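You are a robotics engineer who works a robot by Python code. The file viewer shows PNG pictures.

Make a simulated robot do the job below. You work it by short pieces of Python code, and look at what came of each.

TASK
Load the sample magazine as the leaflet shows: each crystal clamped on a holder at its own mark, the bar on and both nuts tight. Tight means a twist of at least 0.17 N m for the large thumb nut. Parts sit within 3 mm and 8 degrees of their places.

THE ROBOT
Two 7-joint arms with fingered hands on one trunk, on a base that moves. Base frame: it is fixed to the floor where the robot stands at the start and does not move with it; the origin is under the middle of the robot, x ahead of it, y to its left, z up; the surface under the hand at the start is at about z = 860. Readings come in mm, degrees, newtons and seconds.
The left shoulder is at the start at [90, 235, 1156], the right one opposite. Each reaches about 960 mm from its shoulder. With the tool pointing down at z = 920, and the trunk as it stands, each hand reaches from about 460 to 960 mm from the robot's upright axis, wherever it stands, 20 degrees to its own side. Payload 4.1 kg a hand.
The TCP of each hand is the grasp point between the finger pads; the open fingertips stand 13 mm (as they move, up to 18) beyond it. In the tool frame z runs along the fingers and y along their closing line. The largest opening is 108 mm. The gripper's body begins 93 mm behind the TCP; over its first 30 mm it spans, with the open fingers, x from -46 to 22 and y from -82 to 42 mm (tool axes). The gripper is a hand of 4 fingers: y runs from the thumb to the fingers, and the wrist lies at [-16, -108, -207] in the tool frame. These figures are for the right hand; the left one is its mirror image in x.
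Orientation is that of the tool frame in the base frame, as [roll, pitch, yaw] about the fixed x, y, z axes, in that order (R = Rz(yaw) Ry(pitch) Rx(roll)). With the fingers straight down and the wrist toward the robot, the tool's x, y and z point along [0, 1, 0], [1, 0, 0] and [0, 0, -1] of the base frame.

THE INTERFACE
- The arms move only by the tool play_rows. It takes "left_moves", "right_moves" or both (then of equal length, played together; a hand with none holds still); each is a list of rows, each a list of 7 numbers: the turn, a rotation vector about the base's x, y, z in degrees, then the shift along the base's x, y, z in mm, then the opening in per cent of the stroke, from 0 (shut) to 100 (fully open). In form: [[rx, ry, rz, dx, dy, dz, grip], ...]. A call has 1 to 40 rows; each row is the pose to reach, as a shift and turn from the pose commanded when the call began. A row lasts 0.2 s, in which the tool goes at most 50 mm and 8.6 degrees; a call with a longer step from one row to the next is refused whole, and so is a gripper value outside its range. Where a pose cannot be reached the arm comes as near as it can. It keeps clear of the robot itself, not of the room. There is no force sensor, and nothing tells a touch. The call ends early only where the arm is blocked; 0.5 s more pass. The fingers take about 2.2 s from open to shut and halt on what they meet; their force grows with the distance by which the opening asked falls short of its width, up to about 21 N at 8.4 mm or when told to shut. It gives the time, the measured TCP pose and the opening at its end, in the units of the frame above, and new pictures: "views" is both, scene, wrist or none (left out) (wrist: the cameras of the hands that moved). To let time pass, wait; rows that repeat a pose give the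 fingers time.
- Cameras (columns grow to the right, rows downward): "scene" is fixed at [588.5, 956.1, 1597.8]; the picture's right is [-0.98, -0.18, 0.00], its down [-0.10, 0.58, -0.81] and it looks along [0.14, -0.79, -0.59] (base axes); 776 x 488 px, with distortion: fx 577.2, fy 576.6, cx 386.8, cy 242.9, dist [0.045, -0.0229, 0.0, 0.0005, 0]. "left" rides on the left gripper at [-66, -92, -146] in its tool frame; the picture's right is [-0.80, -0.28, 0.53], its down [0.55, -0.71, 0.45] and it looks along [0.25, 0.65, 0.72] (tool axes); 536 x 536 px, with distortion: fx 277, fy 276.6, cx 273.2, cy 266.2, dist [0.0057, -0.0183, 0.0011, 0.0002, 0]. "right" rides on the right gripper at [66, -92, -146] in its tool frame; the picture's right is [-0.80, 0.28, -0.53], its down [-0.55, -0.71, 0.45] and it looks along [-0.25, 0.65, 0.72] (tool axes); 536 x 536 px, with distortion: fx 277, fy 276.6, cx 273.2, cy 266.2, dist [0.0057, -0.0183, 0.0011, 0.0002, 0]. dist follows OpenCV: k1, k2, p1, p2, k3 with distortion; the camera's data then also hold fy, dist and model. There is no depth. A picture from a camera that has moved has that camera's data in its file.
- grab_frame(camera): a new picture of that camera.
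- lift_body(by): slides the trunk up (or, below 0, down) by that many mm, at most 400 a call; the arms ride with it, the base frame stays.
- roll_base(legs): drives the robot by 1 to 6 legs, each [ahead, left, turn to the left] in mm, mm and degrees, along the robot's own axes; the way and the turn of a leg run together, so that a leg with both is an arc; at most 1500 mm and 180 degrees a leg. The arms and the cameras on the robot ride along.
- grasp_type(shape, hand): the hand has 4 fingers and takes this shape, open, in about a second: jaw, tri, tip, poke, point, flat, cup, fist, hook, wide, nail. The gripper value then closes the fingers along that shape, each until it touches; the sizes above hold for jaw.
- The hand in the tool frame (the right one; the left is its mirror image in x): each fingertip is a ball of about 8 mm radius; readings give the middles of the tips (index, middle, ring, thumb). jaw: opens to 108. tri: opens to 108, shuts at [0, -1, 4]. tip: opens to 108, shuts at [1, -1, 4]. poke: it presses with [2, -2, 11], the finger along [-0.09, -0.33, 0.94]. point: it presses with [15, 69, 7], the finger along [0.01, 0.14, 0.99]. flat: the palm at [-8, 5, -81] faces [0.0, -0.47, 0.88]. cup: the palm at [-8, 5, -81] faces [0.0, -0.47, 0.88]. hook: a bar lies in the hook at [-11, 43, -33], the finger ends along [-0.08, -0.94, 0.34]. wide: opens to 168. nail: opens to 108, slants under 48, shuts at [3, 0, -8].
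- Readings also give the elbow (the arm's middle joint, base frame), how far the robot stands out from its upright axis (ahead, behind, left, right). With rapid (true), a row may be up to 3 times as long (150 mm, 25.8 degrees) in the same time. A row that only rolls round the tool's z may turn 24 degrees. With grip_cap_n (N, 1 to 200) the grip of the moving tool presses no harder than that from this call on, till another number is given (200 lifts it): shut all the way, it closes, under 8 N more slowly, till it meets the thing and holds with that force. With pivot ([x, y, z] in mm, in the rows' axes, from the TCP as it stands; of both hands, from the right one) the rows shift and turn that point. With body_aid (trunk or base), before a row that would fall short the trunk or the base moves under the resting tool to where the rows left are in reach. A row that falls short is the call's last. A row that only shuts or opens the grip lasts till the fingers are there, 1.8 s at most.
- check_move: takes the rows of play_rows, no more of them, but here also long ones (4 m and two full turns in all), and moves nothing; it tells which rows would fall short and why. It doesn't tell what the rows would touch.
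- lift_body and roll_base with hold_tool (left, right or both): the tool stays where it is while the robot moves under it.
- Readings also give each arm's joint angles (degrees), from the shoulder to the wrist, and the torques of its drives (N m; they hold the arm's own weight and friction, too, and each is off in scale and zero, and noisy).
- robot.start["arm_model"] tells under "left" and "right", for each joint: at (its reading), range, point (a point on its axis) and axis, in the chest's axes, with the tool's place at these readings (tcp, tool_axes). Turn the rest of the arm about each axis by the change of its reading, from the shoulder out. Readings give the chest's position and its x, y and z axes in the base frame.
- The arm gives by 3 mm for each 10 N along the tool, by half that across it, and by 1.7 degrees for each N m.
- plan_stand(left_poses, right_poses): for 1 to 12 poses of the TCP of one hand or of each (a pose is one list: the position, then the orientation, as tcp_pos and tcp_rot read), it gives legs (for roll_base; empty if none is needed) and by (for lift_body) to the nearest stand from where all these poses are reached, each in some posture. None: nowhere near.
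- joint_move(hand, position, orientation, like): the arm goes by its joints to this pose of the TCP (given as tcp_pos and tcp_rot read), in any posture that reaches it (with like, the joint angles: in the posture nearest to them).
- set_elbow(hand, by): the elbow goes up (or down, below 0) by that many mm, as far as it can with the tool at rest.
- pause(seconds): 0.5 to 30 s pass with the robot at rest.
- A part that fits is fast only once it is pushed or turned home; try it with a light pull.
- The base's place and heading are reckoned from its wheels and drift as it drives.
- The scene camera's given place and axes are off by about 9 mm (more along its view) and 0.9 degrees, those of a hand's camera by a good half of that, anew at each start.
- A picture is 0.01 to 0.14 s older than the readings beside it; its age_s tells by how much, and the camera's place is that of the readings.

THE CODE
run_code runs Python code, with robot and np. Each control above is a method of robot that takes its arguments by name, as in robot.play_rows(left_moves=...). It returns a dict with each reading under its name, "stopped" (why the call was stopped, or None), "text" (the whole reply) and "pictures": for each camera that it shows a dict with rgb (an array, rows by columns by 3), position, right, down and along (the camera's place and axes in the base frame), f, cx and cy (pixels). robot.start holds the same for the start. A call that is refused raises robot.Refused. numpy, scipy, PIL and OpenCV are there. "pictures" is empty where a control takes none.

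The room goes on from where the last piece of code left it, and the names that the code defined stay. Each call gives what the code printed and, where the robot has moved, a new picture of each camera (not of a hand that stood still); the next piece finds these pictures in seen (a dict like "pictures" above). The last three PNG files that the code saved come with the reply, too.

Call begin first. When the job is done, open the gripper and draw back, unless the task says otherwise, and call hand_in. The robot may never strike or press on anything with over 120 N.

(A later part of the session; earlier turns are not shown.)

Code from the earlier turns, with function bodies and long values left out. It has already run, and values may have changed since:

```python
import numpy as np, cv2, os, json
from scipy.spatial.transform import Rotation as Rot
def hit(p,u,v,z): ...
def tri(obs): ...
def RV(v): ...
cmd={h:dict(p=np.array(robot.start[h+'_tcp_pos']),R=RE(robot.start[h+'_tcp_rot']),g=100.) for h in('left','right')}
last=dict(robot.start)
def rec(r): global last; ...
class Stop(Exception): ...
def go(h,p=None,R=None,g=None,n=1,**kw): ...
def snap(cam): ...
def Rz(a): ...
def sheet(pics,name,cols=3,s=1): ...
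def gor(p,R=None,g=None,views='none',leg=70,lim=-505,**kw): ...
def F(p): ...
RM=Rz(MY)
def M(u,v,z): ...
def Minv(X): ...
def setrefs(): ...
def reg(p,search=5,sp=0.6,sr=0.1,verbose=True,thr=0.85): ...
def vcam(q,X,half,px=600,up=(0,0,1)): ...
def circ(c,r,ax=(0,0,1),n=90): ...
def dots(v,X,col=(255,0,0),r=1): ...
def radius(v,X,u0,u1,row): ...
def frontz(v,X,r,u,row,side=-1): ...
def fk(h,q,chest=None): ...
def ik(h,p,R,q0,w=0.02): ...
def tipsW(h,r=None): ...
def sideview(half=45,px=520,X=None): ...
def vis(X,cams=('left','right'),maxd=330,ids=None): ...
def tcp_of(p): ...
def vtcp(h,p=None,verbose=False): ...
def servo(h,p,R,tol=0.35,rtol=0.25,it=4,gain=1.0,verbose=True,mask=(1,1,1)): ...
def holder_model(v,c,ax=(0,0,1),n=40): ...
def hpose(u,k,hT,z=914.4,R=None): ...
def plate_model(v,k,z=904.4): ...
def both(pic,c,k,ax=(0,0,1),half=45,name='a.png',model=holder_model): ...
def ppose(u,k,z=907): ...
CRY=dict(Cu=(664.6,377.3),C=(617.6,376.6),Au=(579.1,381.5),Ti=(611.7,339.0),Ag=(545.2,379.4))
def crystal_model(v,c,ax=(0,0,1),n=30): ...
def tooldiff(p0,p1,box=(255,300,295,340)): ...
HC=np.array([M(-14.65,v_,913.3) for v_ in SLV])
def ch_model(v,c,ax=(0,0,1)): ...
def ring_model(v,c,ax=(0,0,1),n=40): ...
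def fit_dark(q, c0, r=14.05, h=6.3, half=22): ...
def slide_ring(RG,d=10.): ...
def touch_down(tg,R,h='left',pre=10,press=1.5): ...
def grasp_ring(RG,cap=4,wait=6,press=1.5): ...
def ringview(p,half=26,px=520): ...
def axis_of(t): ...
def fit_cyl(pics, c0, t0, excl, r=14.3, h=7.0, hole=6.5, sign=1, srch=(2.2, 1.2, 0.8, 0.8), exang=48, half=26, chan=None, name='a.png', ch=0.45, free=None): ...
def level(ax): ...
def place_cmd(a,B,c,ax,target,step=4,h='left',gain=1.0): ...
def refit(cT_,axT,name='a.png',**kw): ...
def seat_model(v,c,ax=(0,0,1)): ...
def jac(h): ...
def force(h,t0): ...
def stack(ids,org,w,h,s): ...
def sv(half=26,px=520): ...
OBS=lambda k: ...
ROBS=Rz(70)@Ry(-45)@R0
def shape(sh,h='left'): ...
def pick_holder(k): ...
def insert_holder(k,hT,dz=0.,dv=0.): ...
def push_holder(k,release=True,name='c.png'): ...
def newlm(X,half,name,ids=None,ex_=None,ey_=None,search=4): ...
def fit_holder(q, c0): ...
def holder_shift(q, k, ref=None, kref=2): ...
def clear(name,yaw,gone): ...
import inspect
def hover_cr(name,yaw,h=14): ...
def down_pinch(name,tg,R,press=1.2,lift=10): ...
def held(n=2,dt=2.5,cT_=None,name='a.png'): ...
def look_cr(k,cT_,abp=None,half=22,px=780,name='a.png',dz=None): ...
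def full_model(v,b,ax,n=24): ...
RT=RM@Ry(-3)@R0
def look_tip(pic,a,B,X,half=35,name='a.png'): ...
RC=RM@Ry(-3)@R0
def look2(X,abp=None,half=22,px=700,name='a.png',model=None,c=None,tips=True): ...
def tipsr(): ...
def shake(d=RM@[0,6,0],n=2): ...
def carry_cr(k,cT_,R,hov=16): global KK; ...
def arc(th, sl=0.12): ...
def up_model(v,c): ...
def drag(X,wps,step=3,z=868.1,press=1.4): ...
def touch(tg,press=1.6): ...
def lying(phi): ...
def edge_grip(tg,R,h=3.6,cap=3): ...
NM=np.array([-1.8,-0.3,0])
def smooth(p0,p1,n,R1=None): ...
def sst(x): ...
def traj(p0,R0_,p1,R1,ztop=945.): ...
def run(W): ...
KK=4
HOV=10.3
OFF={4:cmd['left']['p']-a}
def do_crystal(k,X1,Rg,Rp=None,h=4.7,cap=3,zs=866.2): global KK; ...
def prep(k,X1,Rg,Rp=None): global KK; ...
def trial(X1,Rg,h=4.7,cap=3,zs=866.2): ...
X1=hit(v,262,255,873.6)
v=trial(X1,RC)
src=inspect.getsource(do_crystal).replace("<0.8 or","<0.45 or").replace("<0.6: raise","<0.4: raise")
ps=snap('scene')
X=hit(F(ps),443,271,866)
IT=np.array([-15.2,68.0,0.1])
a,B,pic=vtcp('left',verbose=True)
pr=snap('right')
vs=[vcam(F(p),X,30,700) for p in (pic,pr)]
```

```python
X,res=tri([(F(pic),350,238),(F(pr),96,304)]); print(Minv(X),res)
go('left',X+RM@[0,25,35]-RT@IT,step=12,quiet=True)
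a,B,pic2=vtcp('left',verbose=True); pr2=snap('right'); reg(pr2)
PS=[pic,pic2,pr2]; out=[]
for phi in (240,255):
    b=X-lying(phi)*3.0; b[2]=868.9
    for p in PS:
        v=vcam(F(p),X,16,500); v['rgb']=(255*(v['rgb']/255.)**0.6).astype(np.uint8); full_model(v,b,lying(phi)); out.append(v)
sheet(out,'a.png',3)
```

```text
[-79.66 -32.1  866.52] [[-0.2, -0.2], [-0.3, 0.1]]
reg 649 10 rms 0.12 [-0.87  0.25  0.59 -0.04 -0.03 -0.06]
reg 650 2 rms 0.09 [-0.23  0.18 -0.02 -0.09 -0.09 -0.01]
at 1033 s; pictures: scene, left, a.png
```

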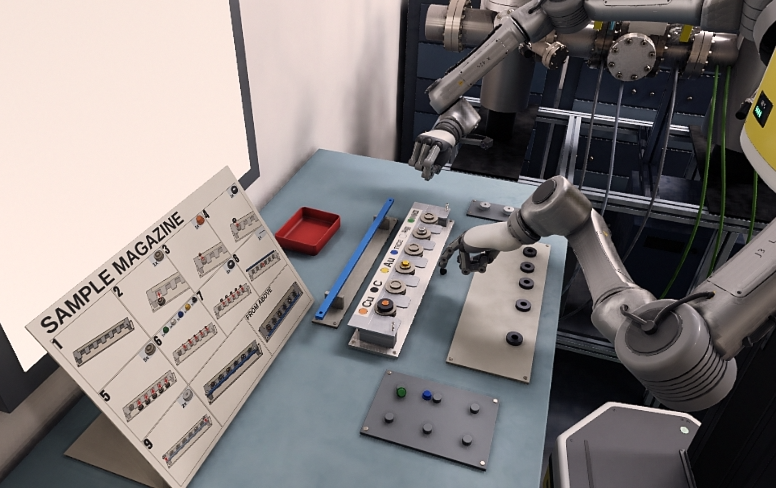

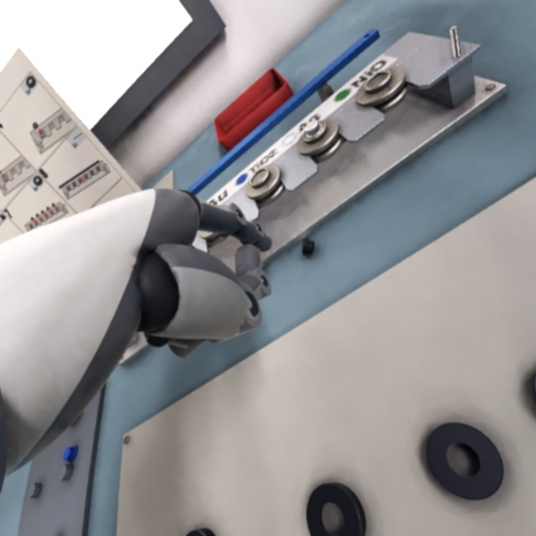

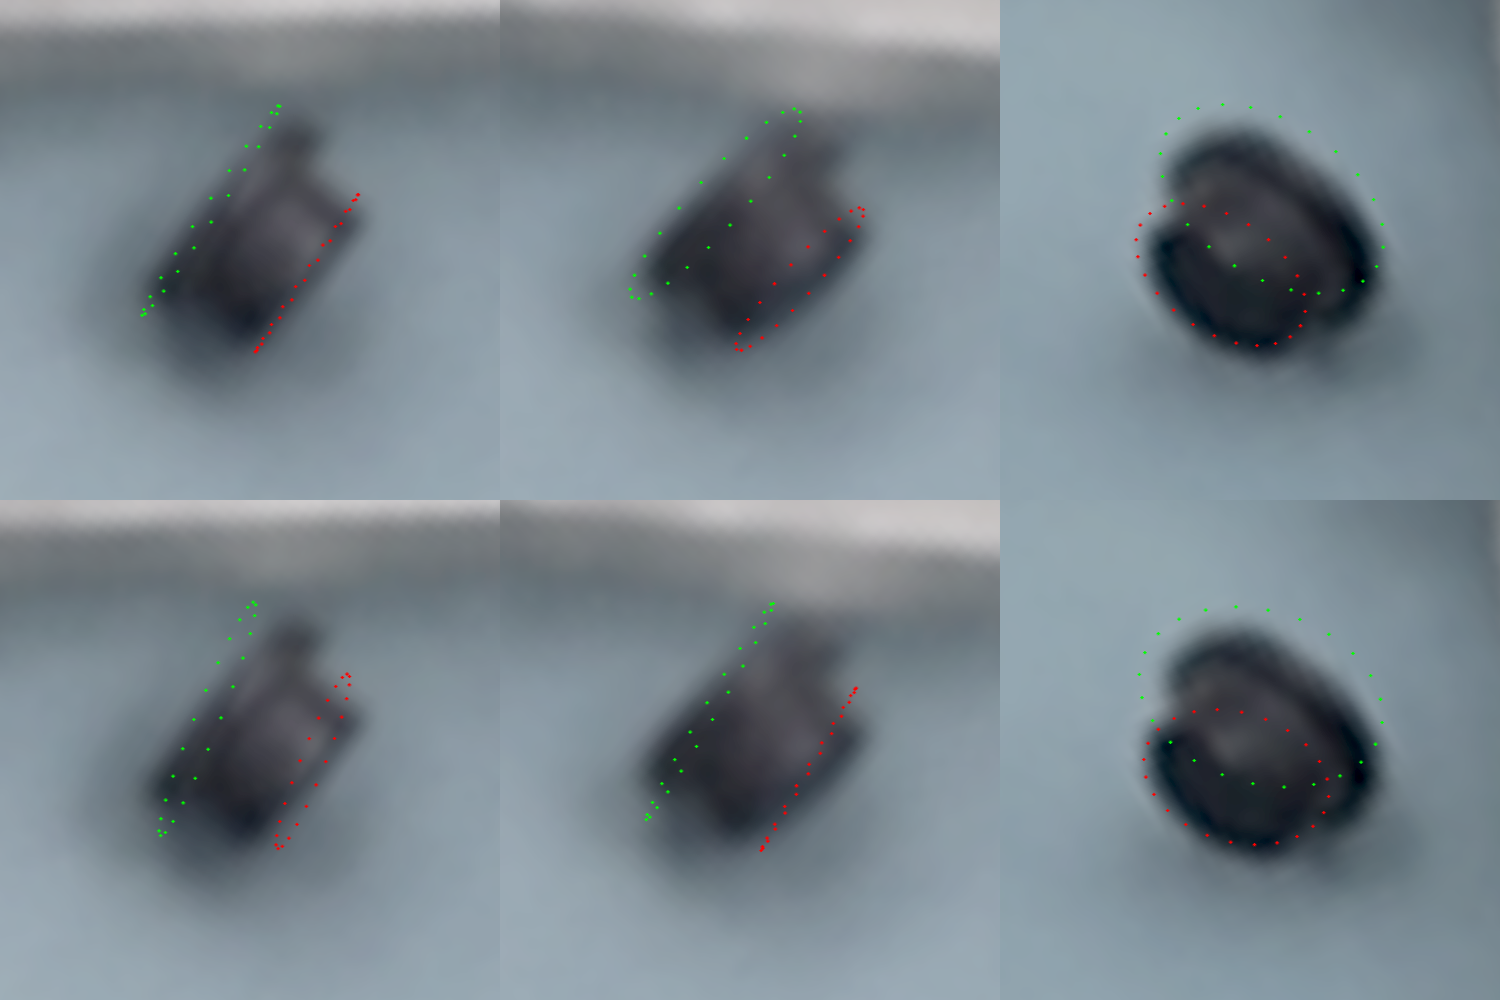

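```python
b=X-lying(236)*2.8; b[2]=868.4; print(Minv(b))
hd2=RM@[np.cos(np.radians(238)),np.sin(np.radians(238)),0]; IT=np.array([-15.2,67.7,0.1]); RT2=Rz(-25)@RT
tg=b+hd2*15+[0,0,11.8]-RT2@IT
go('left',tg+[0,0,22],RT2,step=12,astep=5,quiet=True)
go('left',tg+[0,0,5],step=7,quiet=True)
a,B,pic=servo('left',tg,RT2,tol=0.5,rtol=0.5,it=3,gain=0.8,verbose=False); print(RM.T@(a-tg))
def gam(V,g=0.6):
    for w in V: w['rgb']=(255*(w['rgb']/255.)**g).astype(np.uint8)
    return V
V=look2(b,(a,B,pic),25,400,None,tips=False)
s=0
for d in (10,6,6):
    s+=d
    go('left',cmd['left']['p']-hd2*d+(tg-hd2*(s-d)-a)*0.5,step=1.5,quiet=True)
    a,B,pic=vtcp('left'); print(RM.T@(a-tg+hd2*s)); V+=look2(b,(a,B,pic),25,400,None,tips=False)
sheet(gam(V[0::2]+V[1::2]),'a.png',4)
```

```text
[-78.18 -29.91 868.4 ]
[ 1.68 -0.5   0.55]
[ 0.16 -1.51 -1.23]
[-0.04 -0.24 -0.46]
[ 0.33  0.53 -0.48]
at 1042 s; pictures: scene, left, a.png
```

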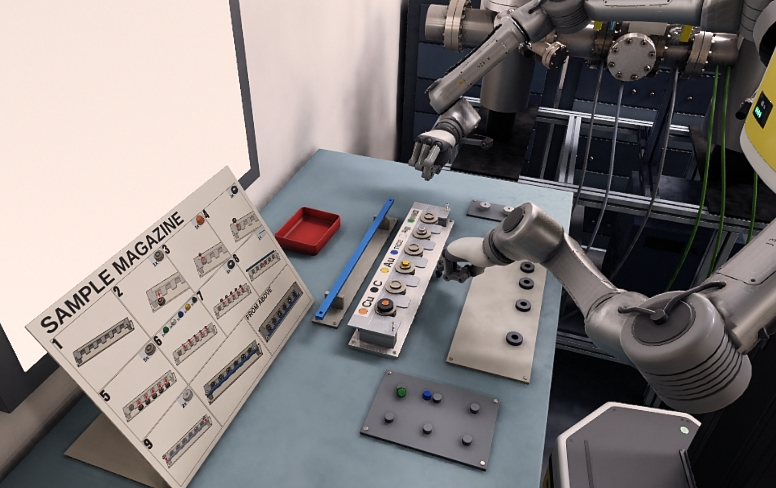

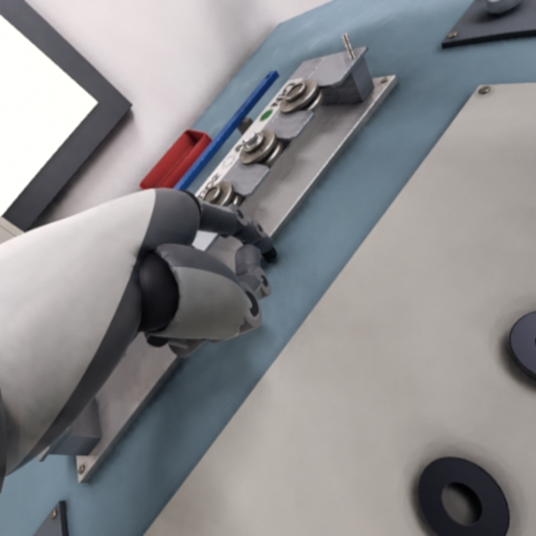

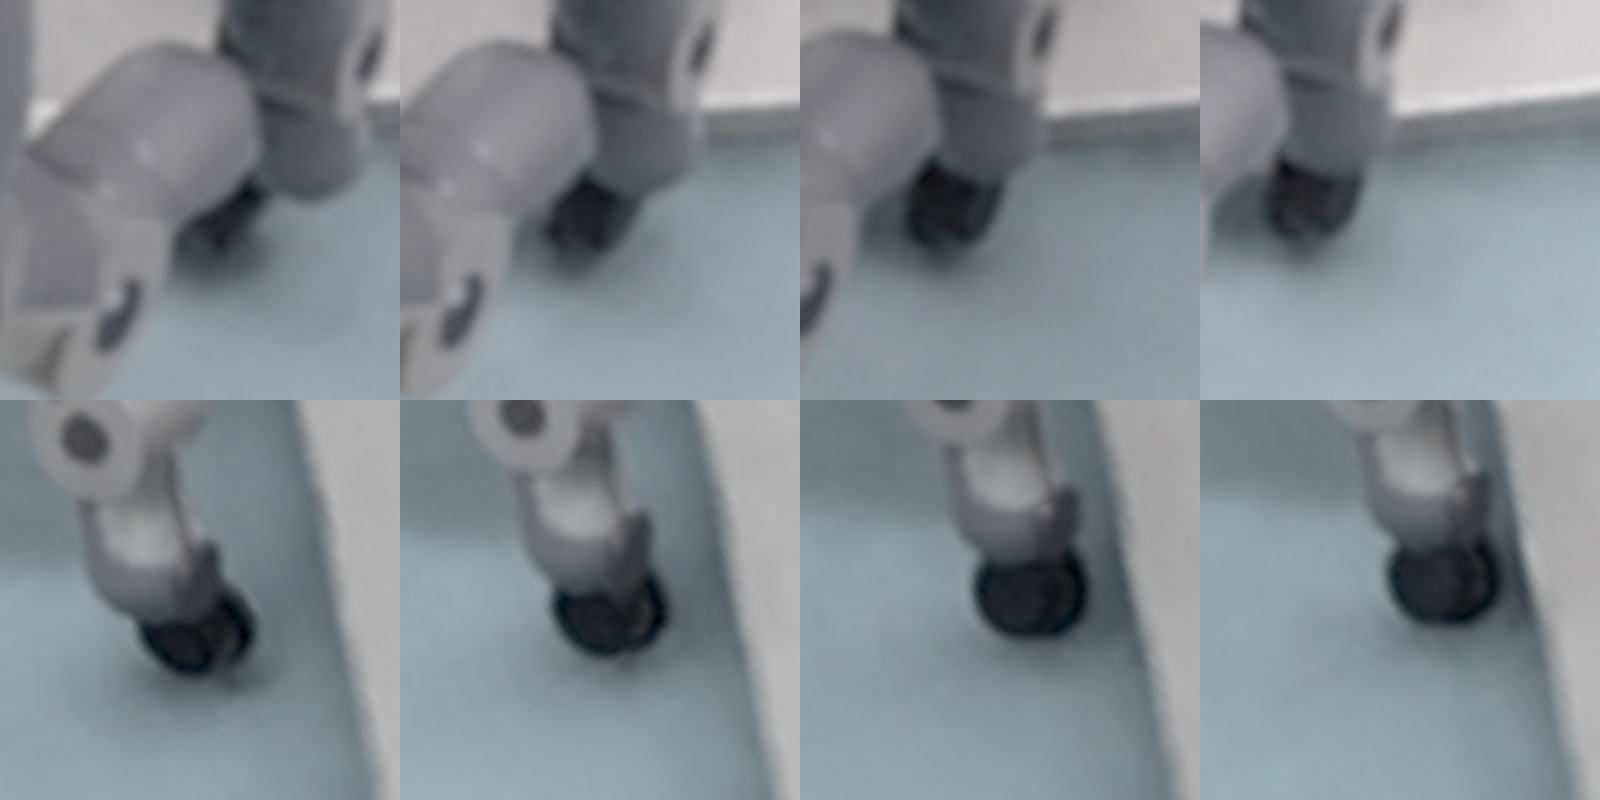

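```python
V=[]; d3=RM@[0.15,0.99,0]
for d,dz in ((2,1.4),(3,0.2),(3,0),(3,-0.3)):
    go('left',cmd['left']['p']+d3*d+[0,0,dz],step=1.0,quiet=True)
    a,B,pic=vtcp('left'); print(Minv(a+B@IT)); V+=look2(b-hd2*12,(a,B,pic),25,400,None,tips=False)
sheet(gam(V[0::2]+V[1::2]),'a.png',4)
```

```text
[-73.14 -21.26 881.72]
[-73.82 -18.54 882.11]
[-72.95 -16.56 881.48]
[-72.11 -12.87 881.36]
at 1047 s; pictures: scene, left, a.png
```

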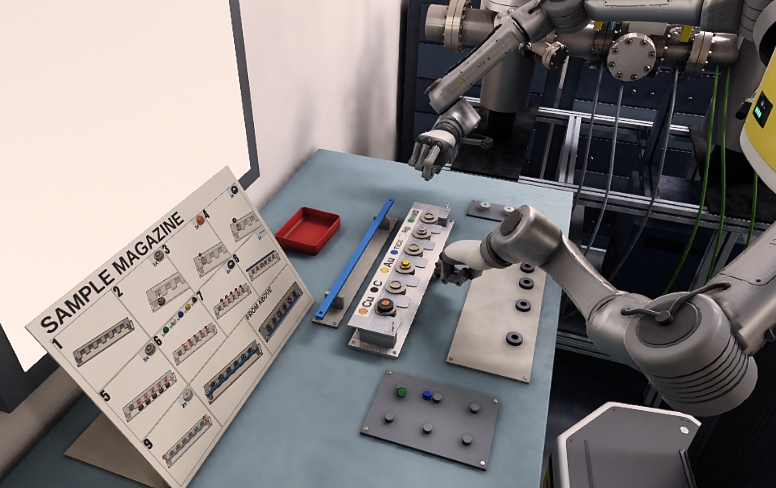

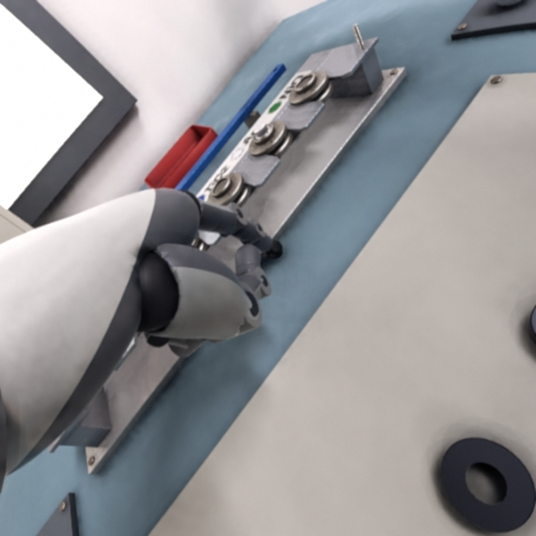

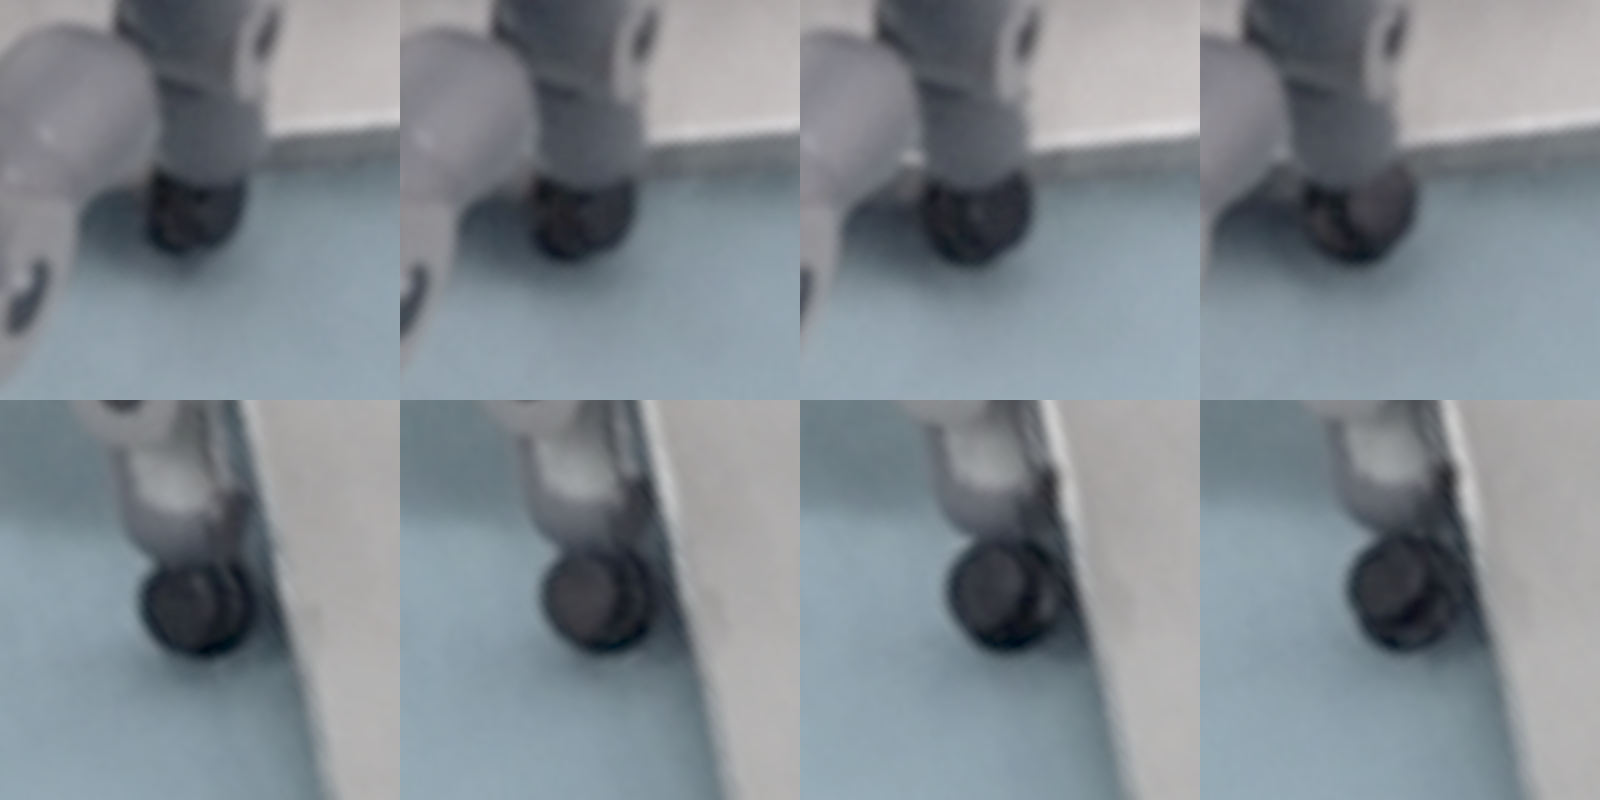

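```python
go('left',cmd['left']['p']+d3*4+[0,0,0.3],step=1.0,quiet=True)
go('left',cmd['left']['p']+d3*4+[0,0,3],step=1.5,quiet=True)
go('left',cmd['left']['p']+RM@[-6,8,18],RT,step=5,astep=5,quiet=True)
a,B,pic=vtcp('left',verbose=True); c=M(-71,-18,868.1)
vs=look2(c,(a,B,pic),22,700,None,model=crystal_model,c=c,tips=False); sheet(gam(vs),'a.png',2)
```

```text
reg 670 14 rms 0.18 [-1.2  -0.08 -0.82 -0.28 -0.05  0.14]
at 1051 s; pictures: scene, left, a.png
```

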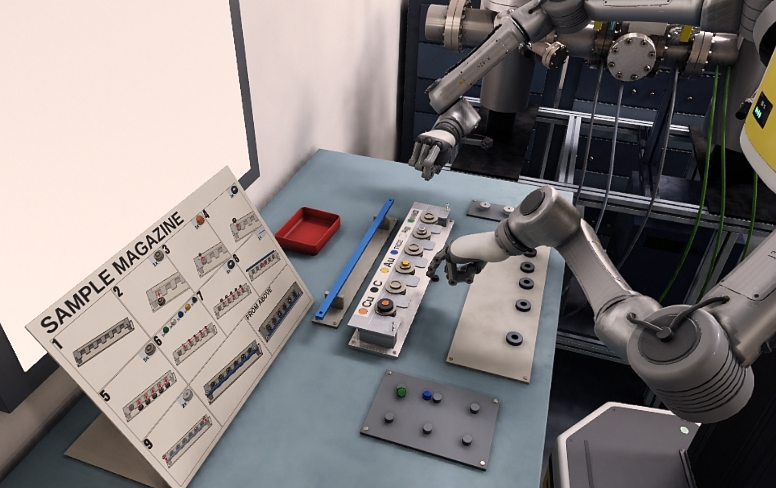

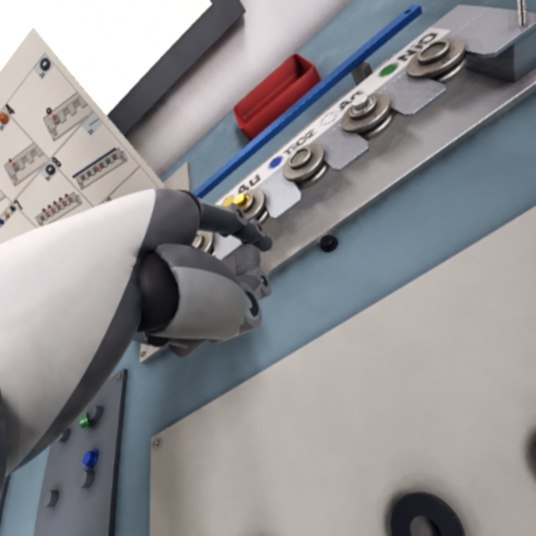

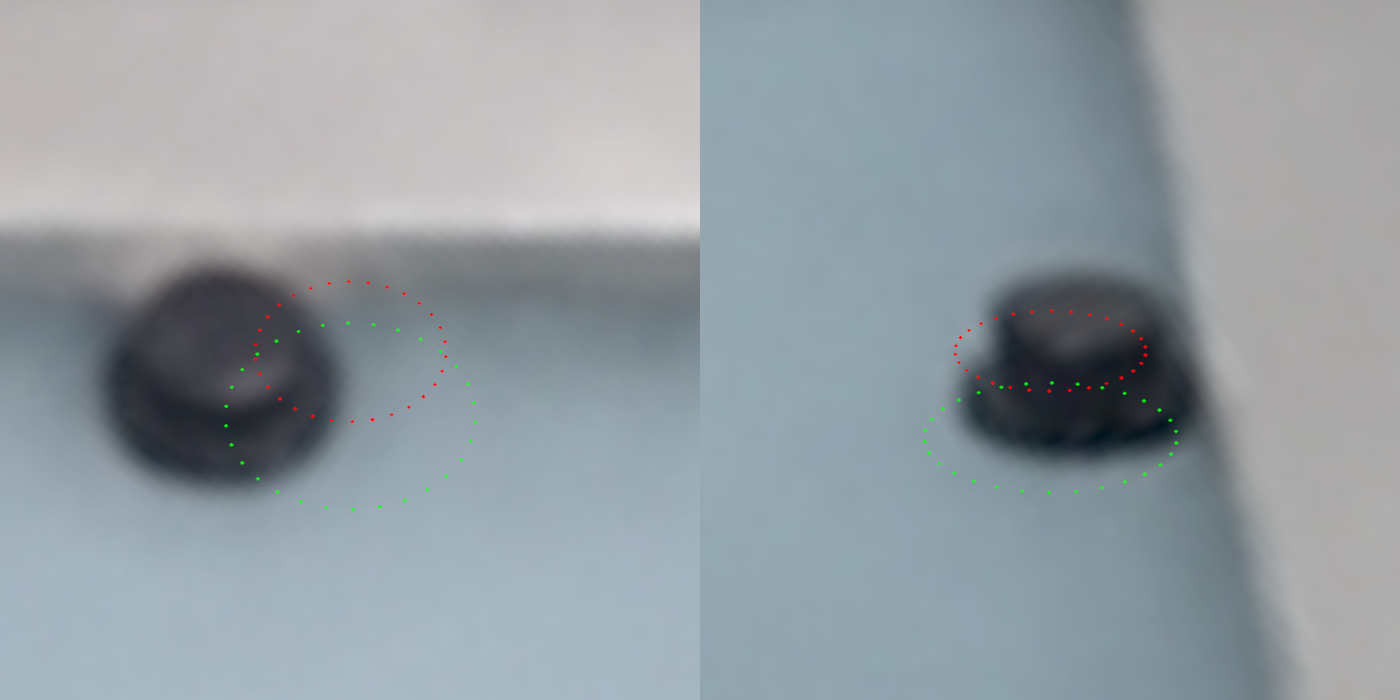

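```python
X,res=tri([(vs[0],221,333),(vs[1],378,313)]); print(Minv(X),res); IT=np.array([-15.2,68.0,0.1])
drag(X,[M(-88,-5,0),M(-108,10,0),M(-109,35,0)],step=2.5,press=1.6)
go('left',cmd['left']['p']+[0,0,25],step=15,quiet=True)
shape('nail'); go('left',g=15,quiet=True)
X1=M(-107,33,868.2)
go('left',X1+[0,0,50]-RC@NM+RM@[-3,6,0],RC,step=15,quiet=True)
go('left',X1+[0,0,14]-RC@NM+RM@[-2,6,0],step=10,quiet=True)
a,B,pic=vtcp('left',verbose=True)
vs=look2(X1,(a,B,pic),18,600,None,model=crystal_model,c=X1,tips=False); sheet(gam(vs),'a.png',2)
```

```text
[-68.64  -9.79 866.93] [[0.3, 1.1], [0.7, -0.8]]
[-0.88  0.17 -0.58] [-14.3, 68.3, 0.0]
[ 0.69  0.1  -0.56] [-15.0, 68.8, -0.3]
[ 0.17  0.24 -0.33] [-15.9, 67.3, 0.2]
reg 679 12 rms 0.1 [-1.68  0.84  0.45  0.01  0.06  0.  ]
at 1072 s; pictures: scene, left, b.png, a.png
```

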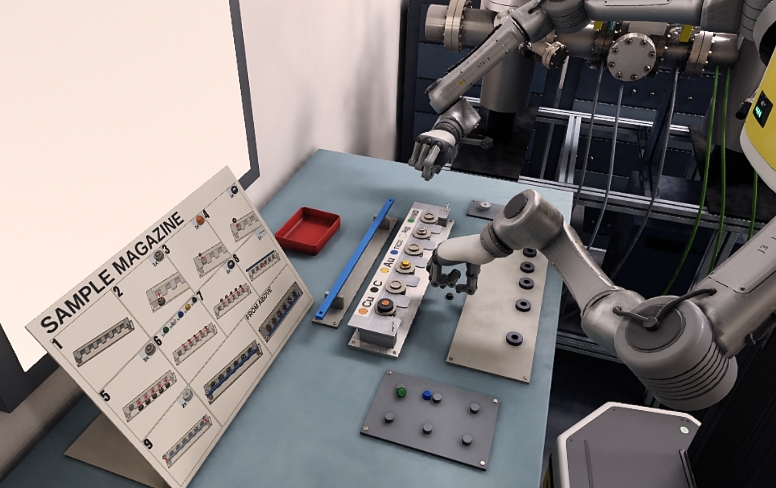

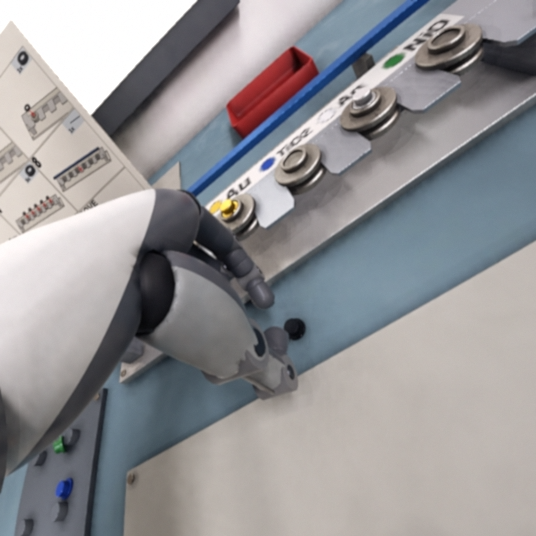

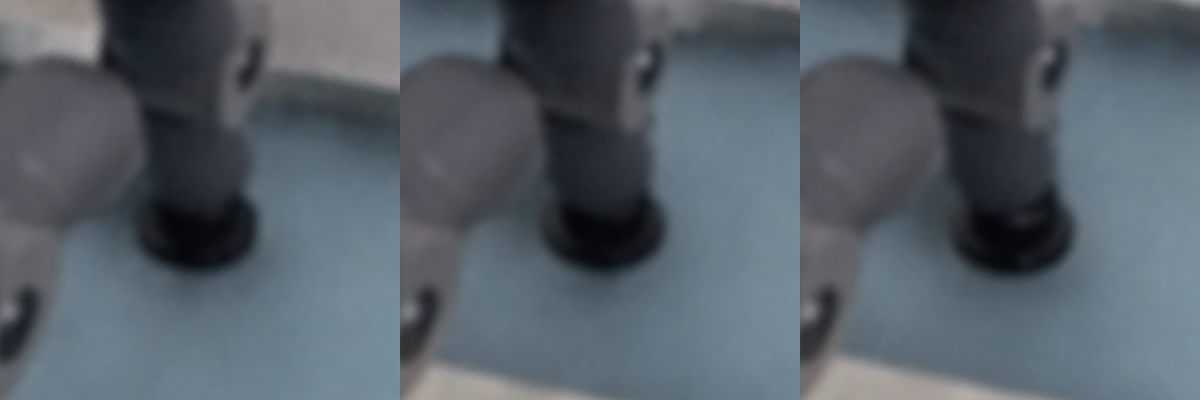

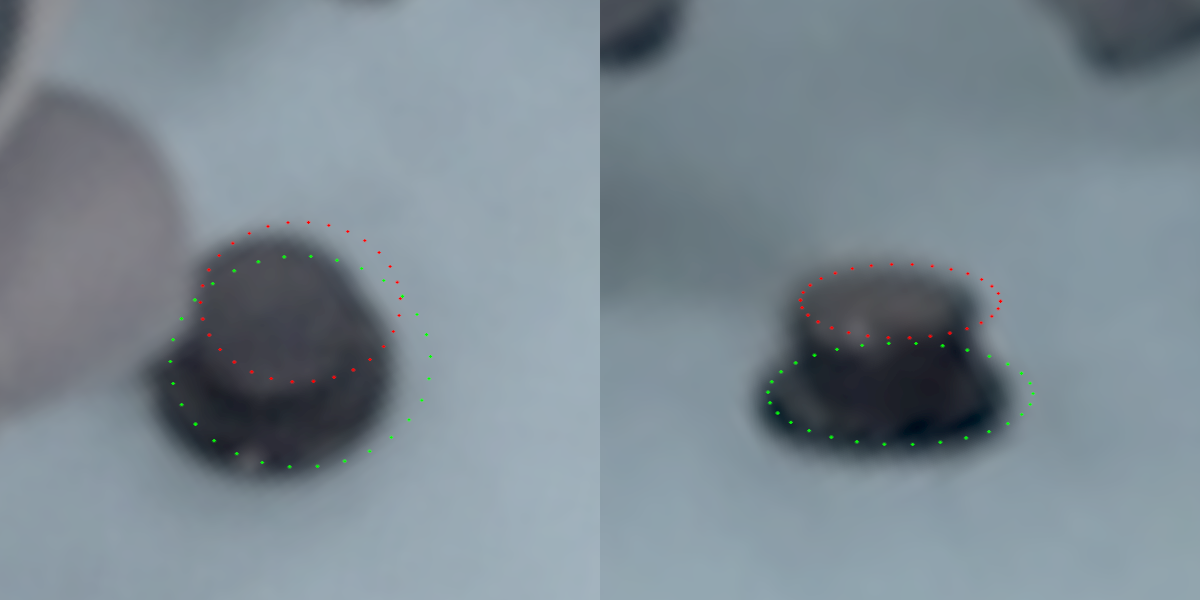

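```python
X1,res=tri([(vs[0],272,311),(vs[1],281,301)]); print(Minv(X1),res)
def trap(t,e):
    t=np.clip(t,0,1); return (t*t/(2*e) if t<e else (1-e-(1-t)**2/(2*e) if t>1-e else t-e/2))/(1-e)
def traj(p0,R0_,p1,R1,ztop=945.,vrow=14.,lead=None):
    d=np.linalg.norm((p1-p0)[:2]); rv=Rot.from_matrix(R1@R0_.T).as_rotvec(degrees=True); ang=np.linalg.norm(rv)
    n=max(5,int(np.ceil(d/vrow))+2,int(np.ceil(ang/min(8.0,vrow*0.3)))+2); e=2/n
    nu=max(2,int(np.ceil(abs(ztop-p0[2])/min(vrow,22)))+1); nd=max(2,int(np.ceil(abs(ztop-p1[2])/min(vrow*.6,15)))+1); W=[]
    s0=nu-1 if lead is None else lead
    for i in range(1,s0+n+nd):
        s=trap((i-s0)/n,e); p=p0+(p1-p0)*s
        p[2]=p0[2]+(ztop-p0[2])*trap(i/nu,min(.5,1/nu))+(p1[2]-ztop)*trap((i-s0-n+1)/nd,min(.5,1/nd))
        W.append(dict(p=p,R=RV(rv*s)@R0_,g=None,n=1))
    return W
ZT=931.
def rehearse(k,X1,Rp=None):
    global KK; KK=k; Rp=RC if Rp is None else Rp
    pb=cmd['left']['p'].copy(); Rg=cmd['left']['R'].copy()
    gor(OBS(k),ROBS,step=25)
    pt=HC[k]+[0,0,HOV]-Rp@np.array([-1.8,0,-1.0]); t=last['t']
    run(traj(pb,Rg,pt+[1,1,-1],Rp,ZT)); a,B,pic=vtcp('left',verbose=True); print(last['t']-t,a-pt,Rot.from_matrix(Rp@B.T).as_rotvec(degrees=True))
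    OFF[k]=cmd['left']['p']-a; print('off',OFF[k])
    V=look2(HC[k],(a,B,pic),20,520,None,model=lambda v,c:dots(v,circ(HC[k],8.8,n=40),(0,255,255)),tips=False)
    run(traj(cmd['left']['p'],Rp,pb,Rg,ZT+5,25)); a,B,pic=vtcp('left',verbose=True)
    v=vcam(F(pic),X1,18,520); crystal_model(v,X1); sheet(V+gam([v]),'a.png',3); return v
X1[2]=868.1
v=rehearse(1,X1)
```

```text
[-108.2    34.25  867.62] [[-0.0, 0.1], [0.1, -0.1]]
right t 1075.2 p [737.4   8.6 974.7] err [ 0.9  -0.09 -0.3 ] rerr [0.26 0.12 0.1 ] open 0.1 q [75.7, 30.2, -109.2, 48.2, -133.3, -47.3, -132.0]
  elbow [457.3, -319.4, 1271.3] [775.0, 289.0, 491.0, 403.0]
reg 681 9 rms 0.07 [-0.57 -0.28 -0.34  0.11 -0.07  0.02]
3.7000000000000455 [-0.6  -0.2  -0.19] [-0.01  0.15 -0.12]
off [ 1.6   1.2  -0.81]
reg 683 10 rms 0.05 [-0.15 -0.47 -0.03  0.09 -0.12  0.01]
at 1082 s; pictures: scene, right, a.png
```

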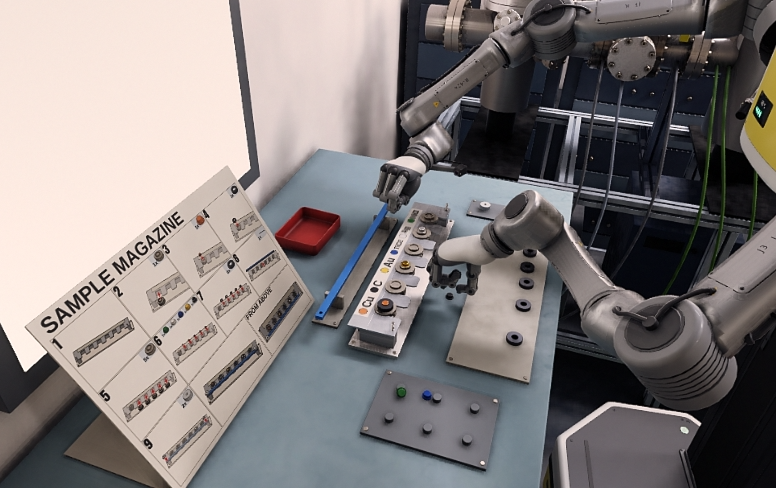

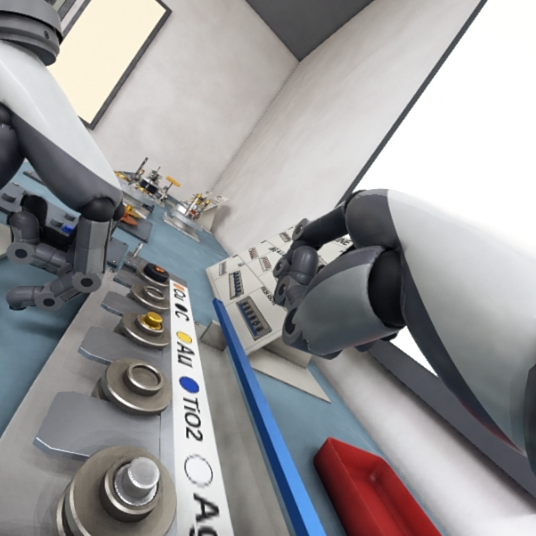

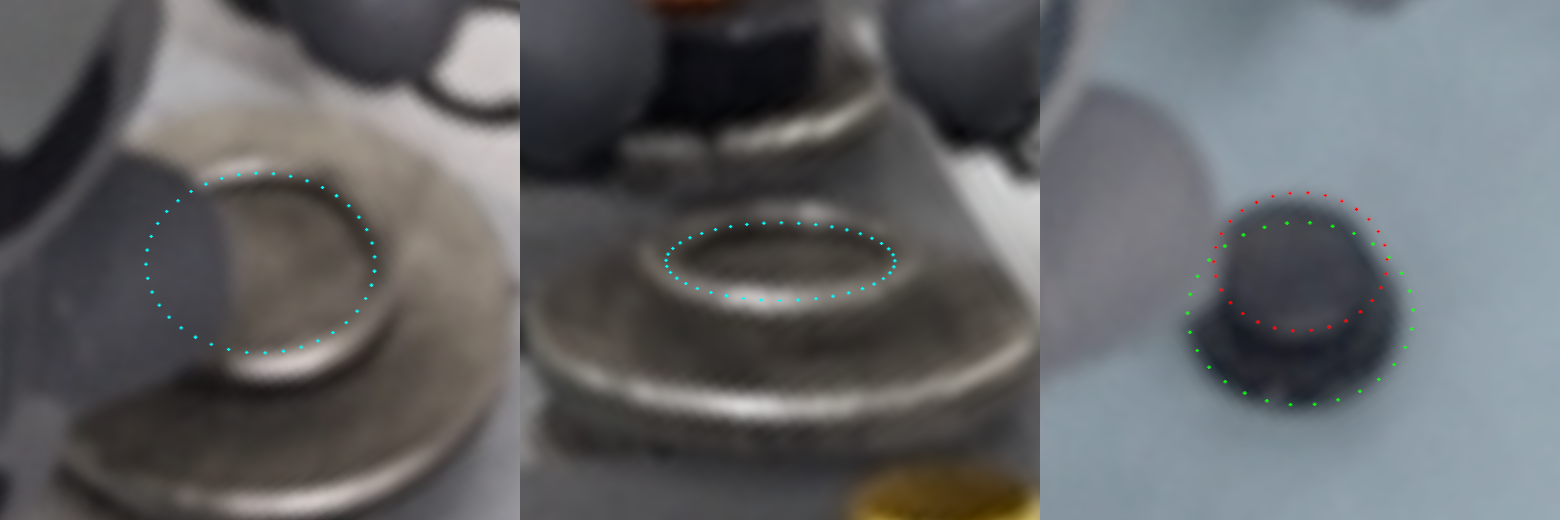

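```python
def grip2(X1,Rg,zs,hrel=4.6,cap=3,hmax=5.45):
    tg=np.array([*X1[:2],zs+1.1])-Rg@NM
    a,B,pic=vtcp('left')
    go('left',cmd['left']['p']+(tg+[0,0,max(9,a[2]-tg[2]-6)]-a),step=6,quiet=True)
    a,B,pic=touch(tg,1.4); zt=a[2]; tg[2]=zt+hrel
    go('left',cmd['left']['p']+[0,0,hrel+1.0],step=3,quiet=True)
    for tr in range(3):
        a,B,pic=servo('left',tg,Rg,tol=0.45,rtol=0.7,it=4,gain=0.7,verbose=False); print('  at',a-tg)
        go('left',g=0,grip_cap_n=cap,quiet=True); rec(robot.pause(seconds=0.7)); a,B,pic=vtcp('left'); ex=(Rg.T@(a-tg))[0]
        print('  shut h',round(a[2]-zt,2),'z',round(a[2],2),'x',round(ex,2),tipsr())
        if 4.0<a[2]-zt<hmax and abs(ex)<0.8 and 0.45<last['left_opening']<6: return a,B,pic,B.T@(X1-a)
        go('left',g=15,quiet=True); go('left',cmd['left']['p']+[0,0,1.5],quiet=True); tg[2]-=0.6*(a[2]-zt-hrel-0.3)
    raise Stop('no good grip')
def do_crystal(k,X1,Rg,zs,Rp=None,ztop=None):
    global KK; KK=k; Rp=RC if Rp is None else Rp
    a,B,pic,cT_=grip2(X1,Rg,zs); t=last['t']; print('  cT',cT_)
    V=[crystal_model(vcam(F(pic),X1-[0,0,2],18,400),X1)]*2
    cT_=cT_+[0,0,0.7]; pt=HC[k]+[0,0,HOV]-Rp@cT_
    run(traj(cmd['left']['p'],cmd['left']['R'],pt+OFF[k],Rp,ztop or ZT)); a,B,pic=vtcp('left'); e=a+B@cT_-HC[k]; print('  hover',round(last['t']-t,1),e,tipsr())
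    if last['left_opening']<0.4: raise Stop('lost')
    V+=look2(HC[k]+[0,0,4],(a,B,pic),18,400,None,tips=False,model=ch_model,c=a+B@cT_)
    for i in range(3):
        go('left',cmd['left']['p']+[-0.8*e[0],-0.8*e[1],8.3-e[2]],n=1,quiet=True); a,B,pic=vtcp('left'); e=a+B@cT_-HC[k]; print('  low',round(last['t']-t,1),e,last['left_opening'])
        if np.hypot(*e[:2])<0.5: break
    go('left',cmd['left']['p']+[-0.4*e[0],-0.4*e[1],5.8-e[2]],n=2,quiet=True); a,B,pic=vtcp('left'); e=a+B@cT_-HC[k]; print('  in',round(last['t']-t,1),e,tipsr())
    V+=look2(HC[k]+[0,0,4],(a,B,pic),18,400,None,tips=False,model=ch_model,c=a+B@cT_)
    go('left',g=13,quiet=True)
    go('left',cmd['left']['p']+[0,0,12],step=4,quiet=True); go('left',cmd['left']['p']+RM@[0,14,8],step=8,quiet=True)
    V+=look2(HC[k]+[0,0,4],None,18,400,None,tips=False,model=ch_model,c=HC[k]+[0,0,5.8])
    sheet(V[0::2]+V[1::2],'a.png',4)
X1=hit(v,255,264,868.1); do_crystal(1,X1,RC,860.8)
```

```text
near [0.43 0.34 1.77]
  down [0.21 0.03 0.33] (16.2, [-2.2, 16.1, -7.2], [-1.5, -15.3, -9.7]) [-3.4   1.26  5.76]
  at [ 0.13  0.05 -0.2 ]
  shut h 4.49 z 866.73 x 0.04 (3.4, [-2.5, 8.4, -6.8], [-2.3, -10.8, -8.4])
  cT [-1.84 -0.45 -1.4 ]
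  hover 3.9 [ 0.08 -0.14  9.48] (4.2, [-2.5, 8.4, -6.8], [-2.3, -10.8, -8.4])
  low 4.6 [0.07 1.   9.34] 4.1
  low 5.3 [ 0.44 -0.04  8.16] 4.1
  in 6.2 [0.17 0.24 5.93] (4.1, [-2.5, 8.4, -6.8], [-2.3, -10.8, -8.4])
at 1097 s; pictures: scene, left, a.png
```

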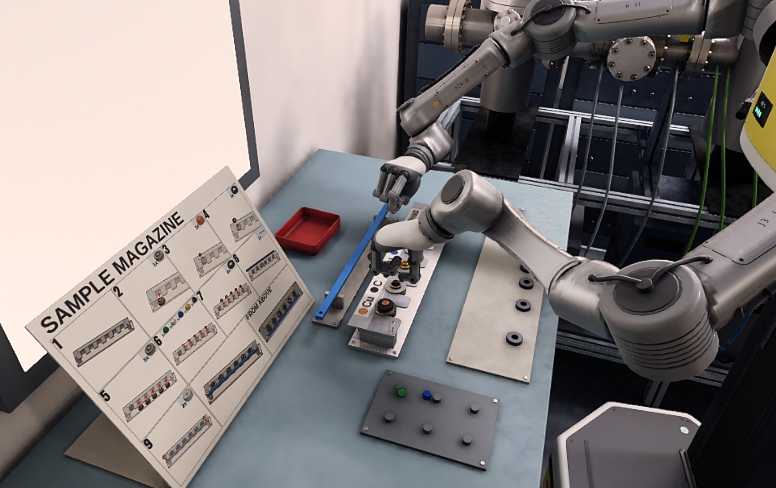

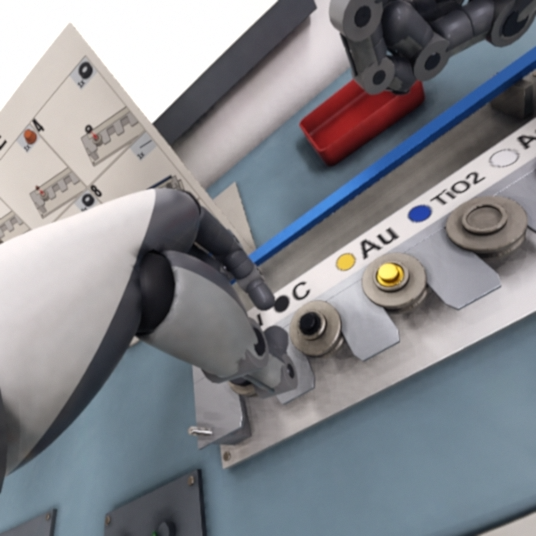

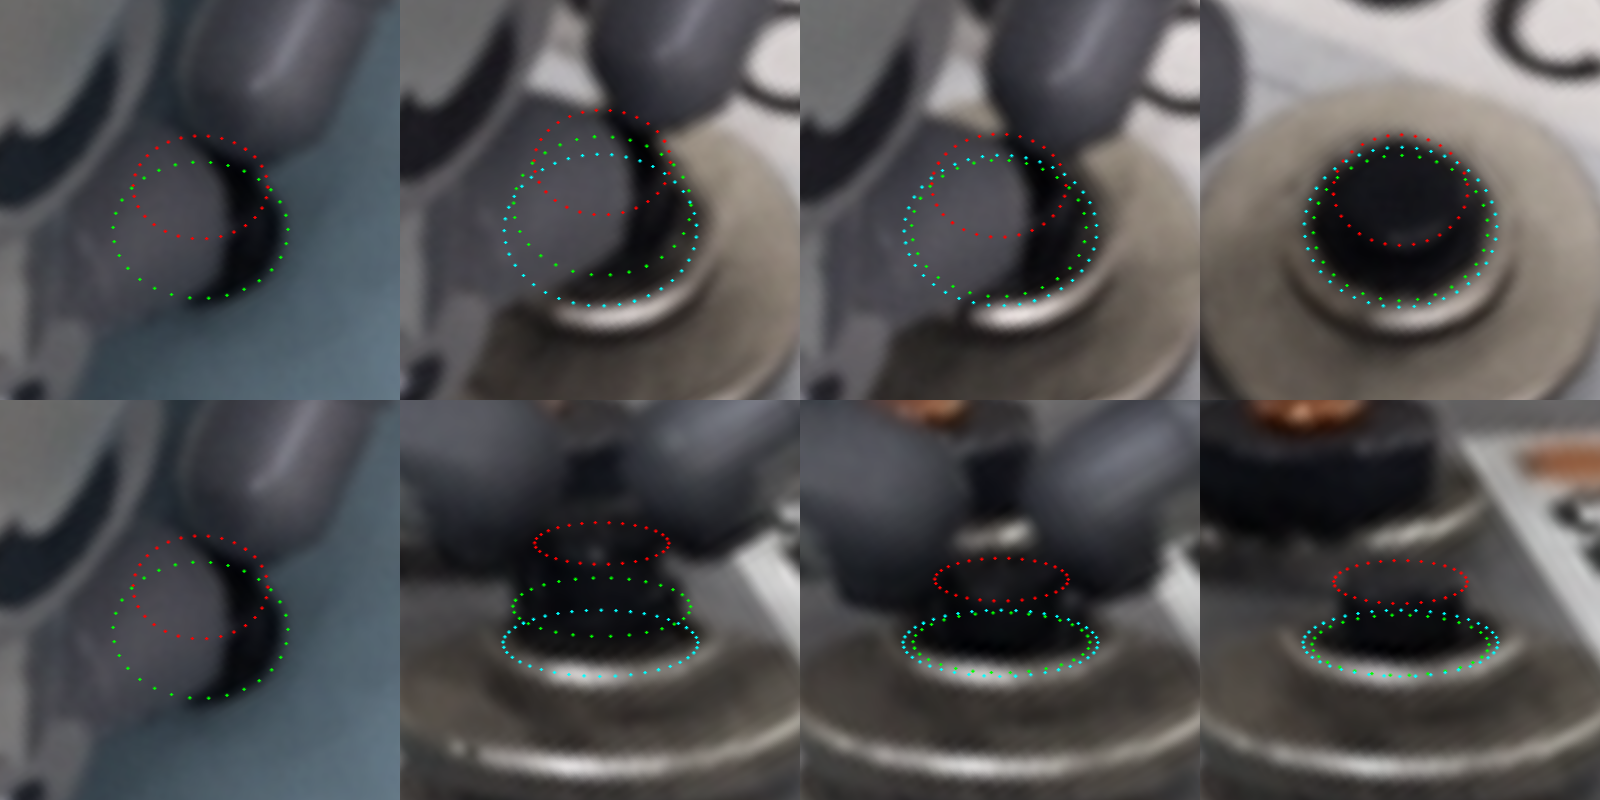

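```python
X1=np.array([*CRY['Ti'],873.6]); Rg=Rz(-92)@RC
run(traj(cmd['left']['p'],RC,X1+[0,0,30]-RC@NM+[20,15,0],RC,955,35)); go('left',g=15,quiet=True)
a,B,pA=vtcp('left',verbose=True)
gor(OBS(3),ROBS,step=25)
go('left',X1+[0,0,30]-Rg@NM,Rg,step=20,astep=6,quiet=True)
go('left',X1+[0,0,14]-Rg@NM+Rg@[6,0,0],step=8,quiet=True)
a,B,pB=vtcp('left',verbose=True); print(last['left_joint angles'],a-cmd['left']['p'])
XN=np.array([*CRY['Ni'],872.])
vs=[crystal_model(vcam(F(p),X1,22,520),X1) for p in (pA,pB)]+[vcam(F(p),XN,22,520) for p in (pA,pB)]
sheet(gam(vs,.75),'a.png',2)
```

```text
reg 699 36 rms 0.12 [-0.16 -0.25  0.01 -0.08 -0.05 -0.01]
right t 1103.5 p [ 720.3 -114.8  975.3] err [ 0.51 -0.11  0.3 ] rerr [ 0.32 -0.01 -0.1 ] open 0.1 q [74.4, 41.2, -113.7, 51.6, -133.8, -56.8, -132.3]
  elbow [434.8, -391.5, 1291.8] [758.0, 289.0, 637.0, 470.0]
reg 700 too few
[81.3, 51.9, -144.7, 65.4, 16.1, 56.0, 37.0] [-0.67 -3.21  1.09]
at 1109 s; pictures: scene, right, left, a.png
```

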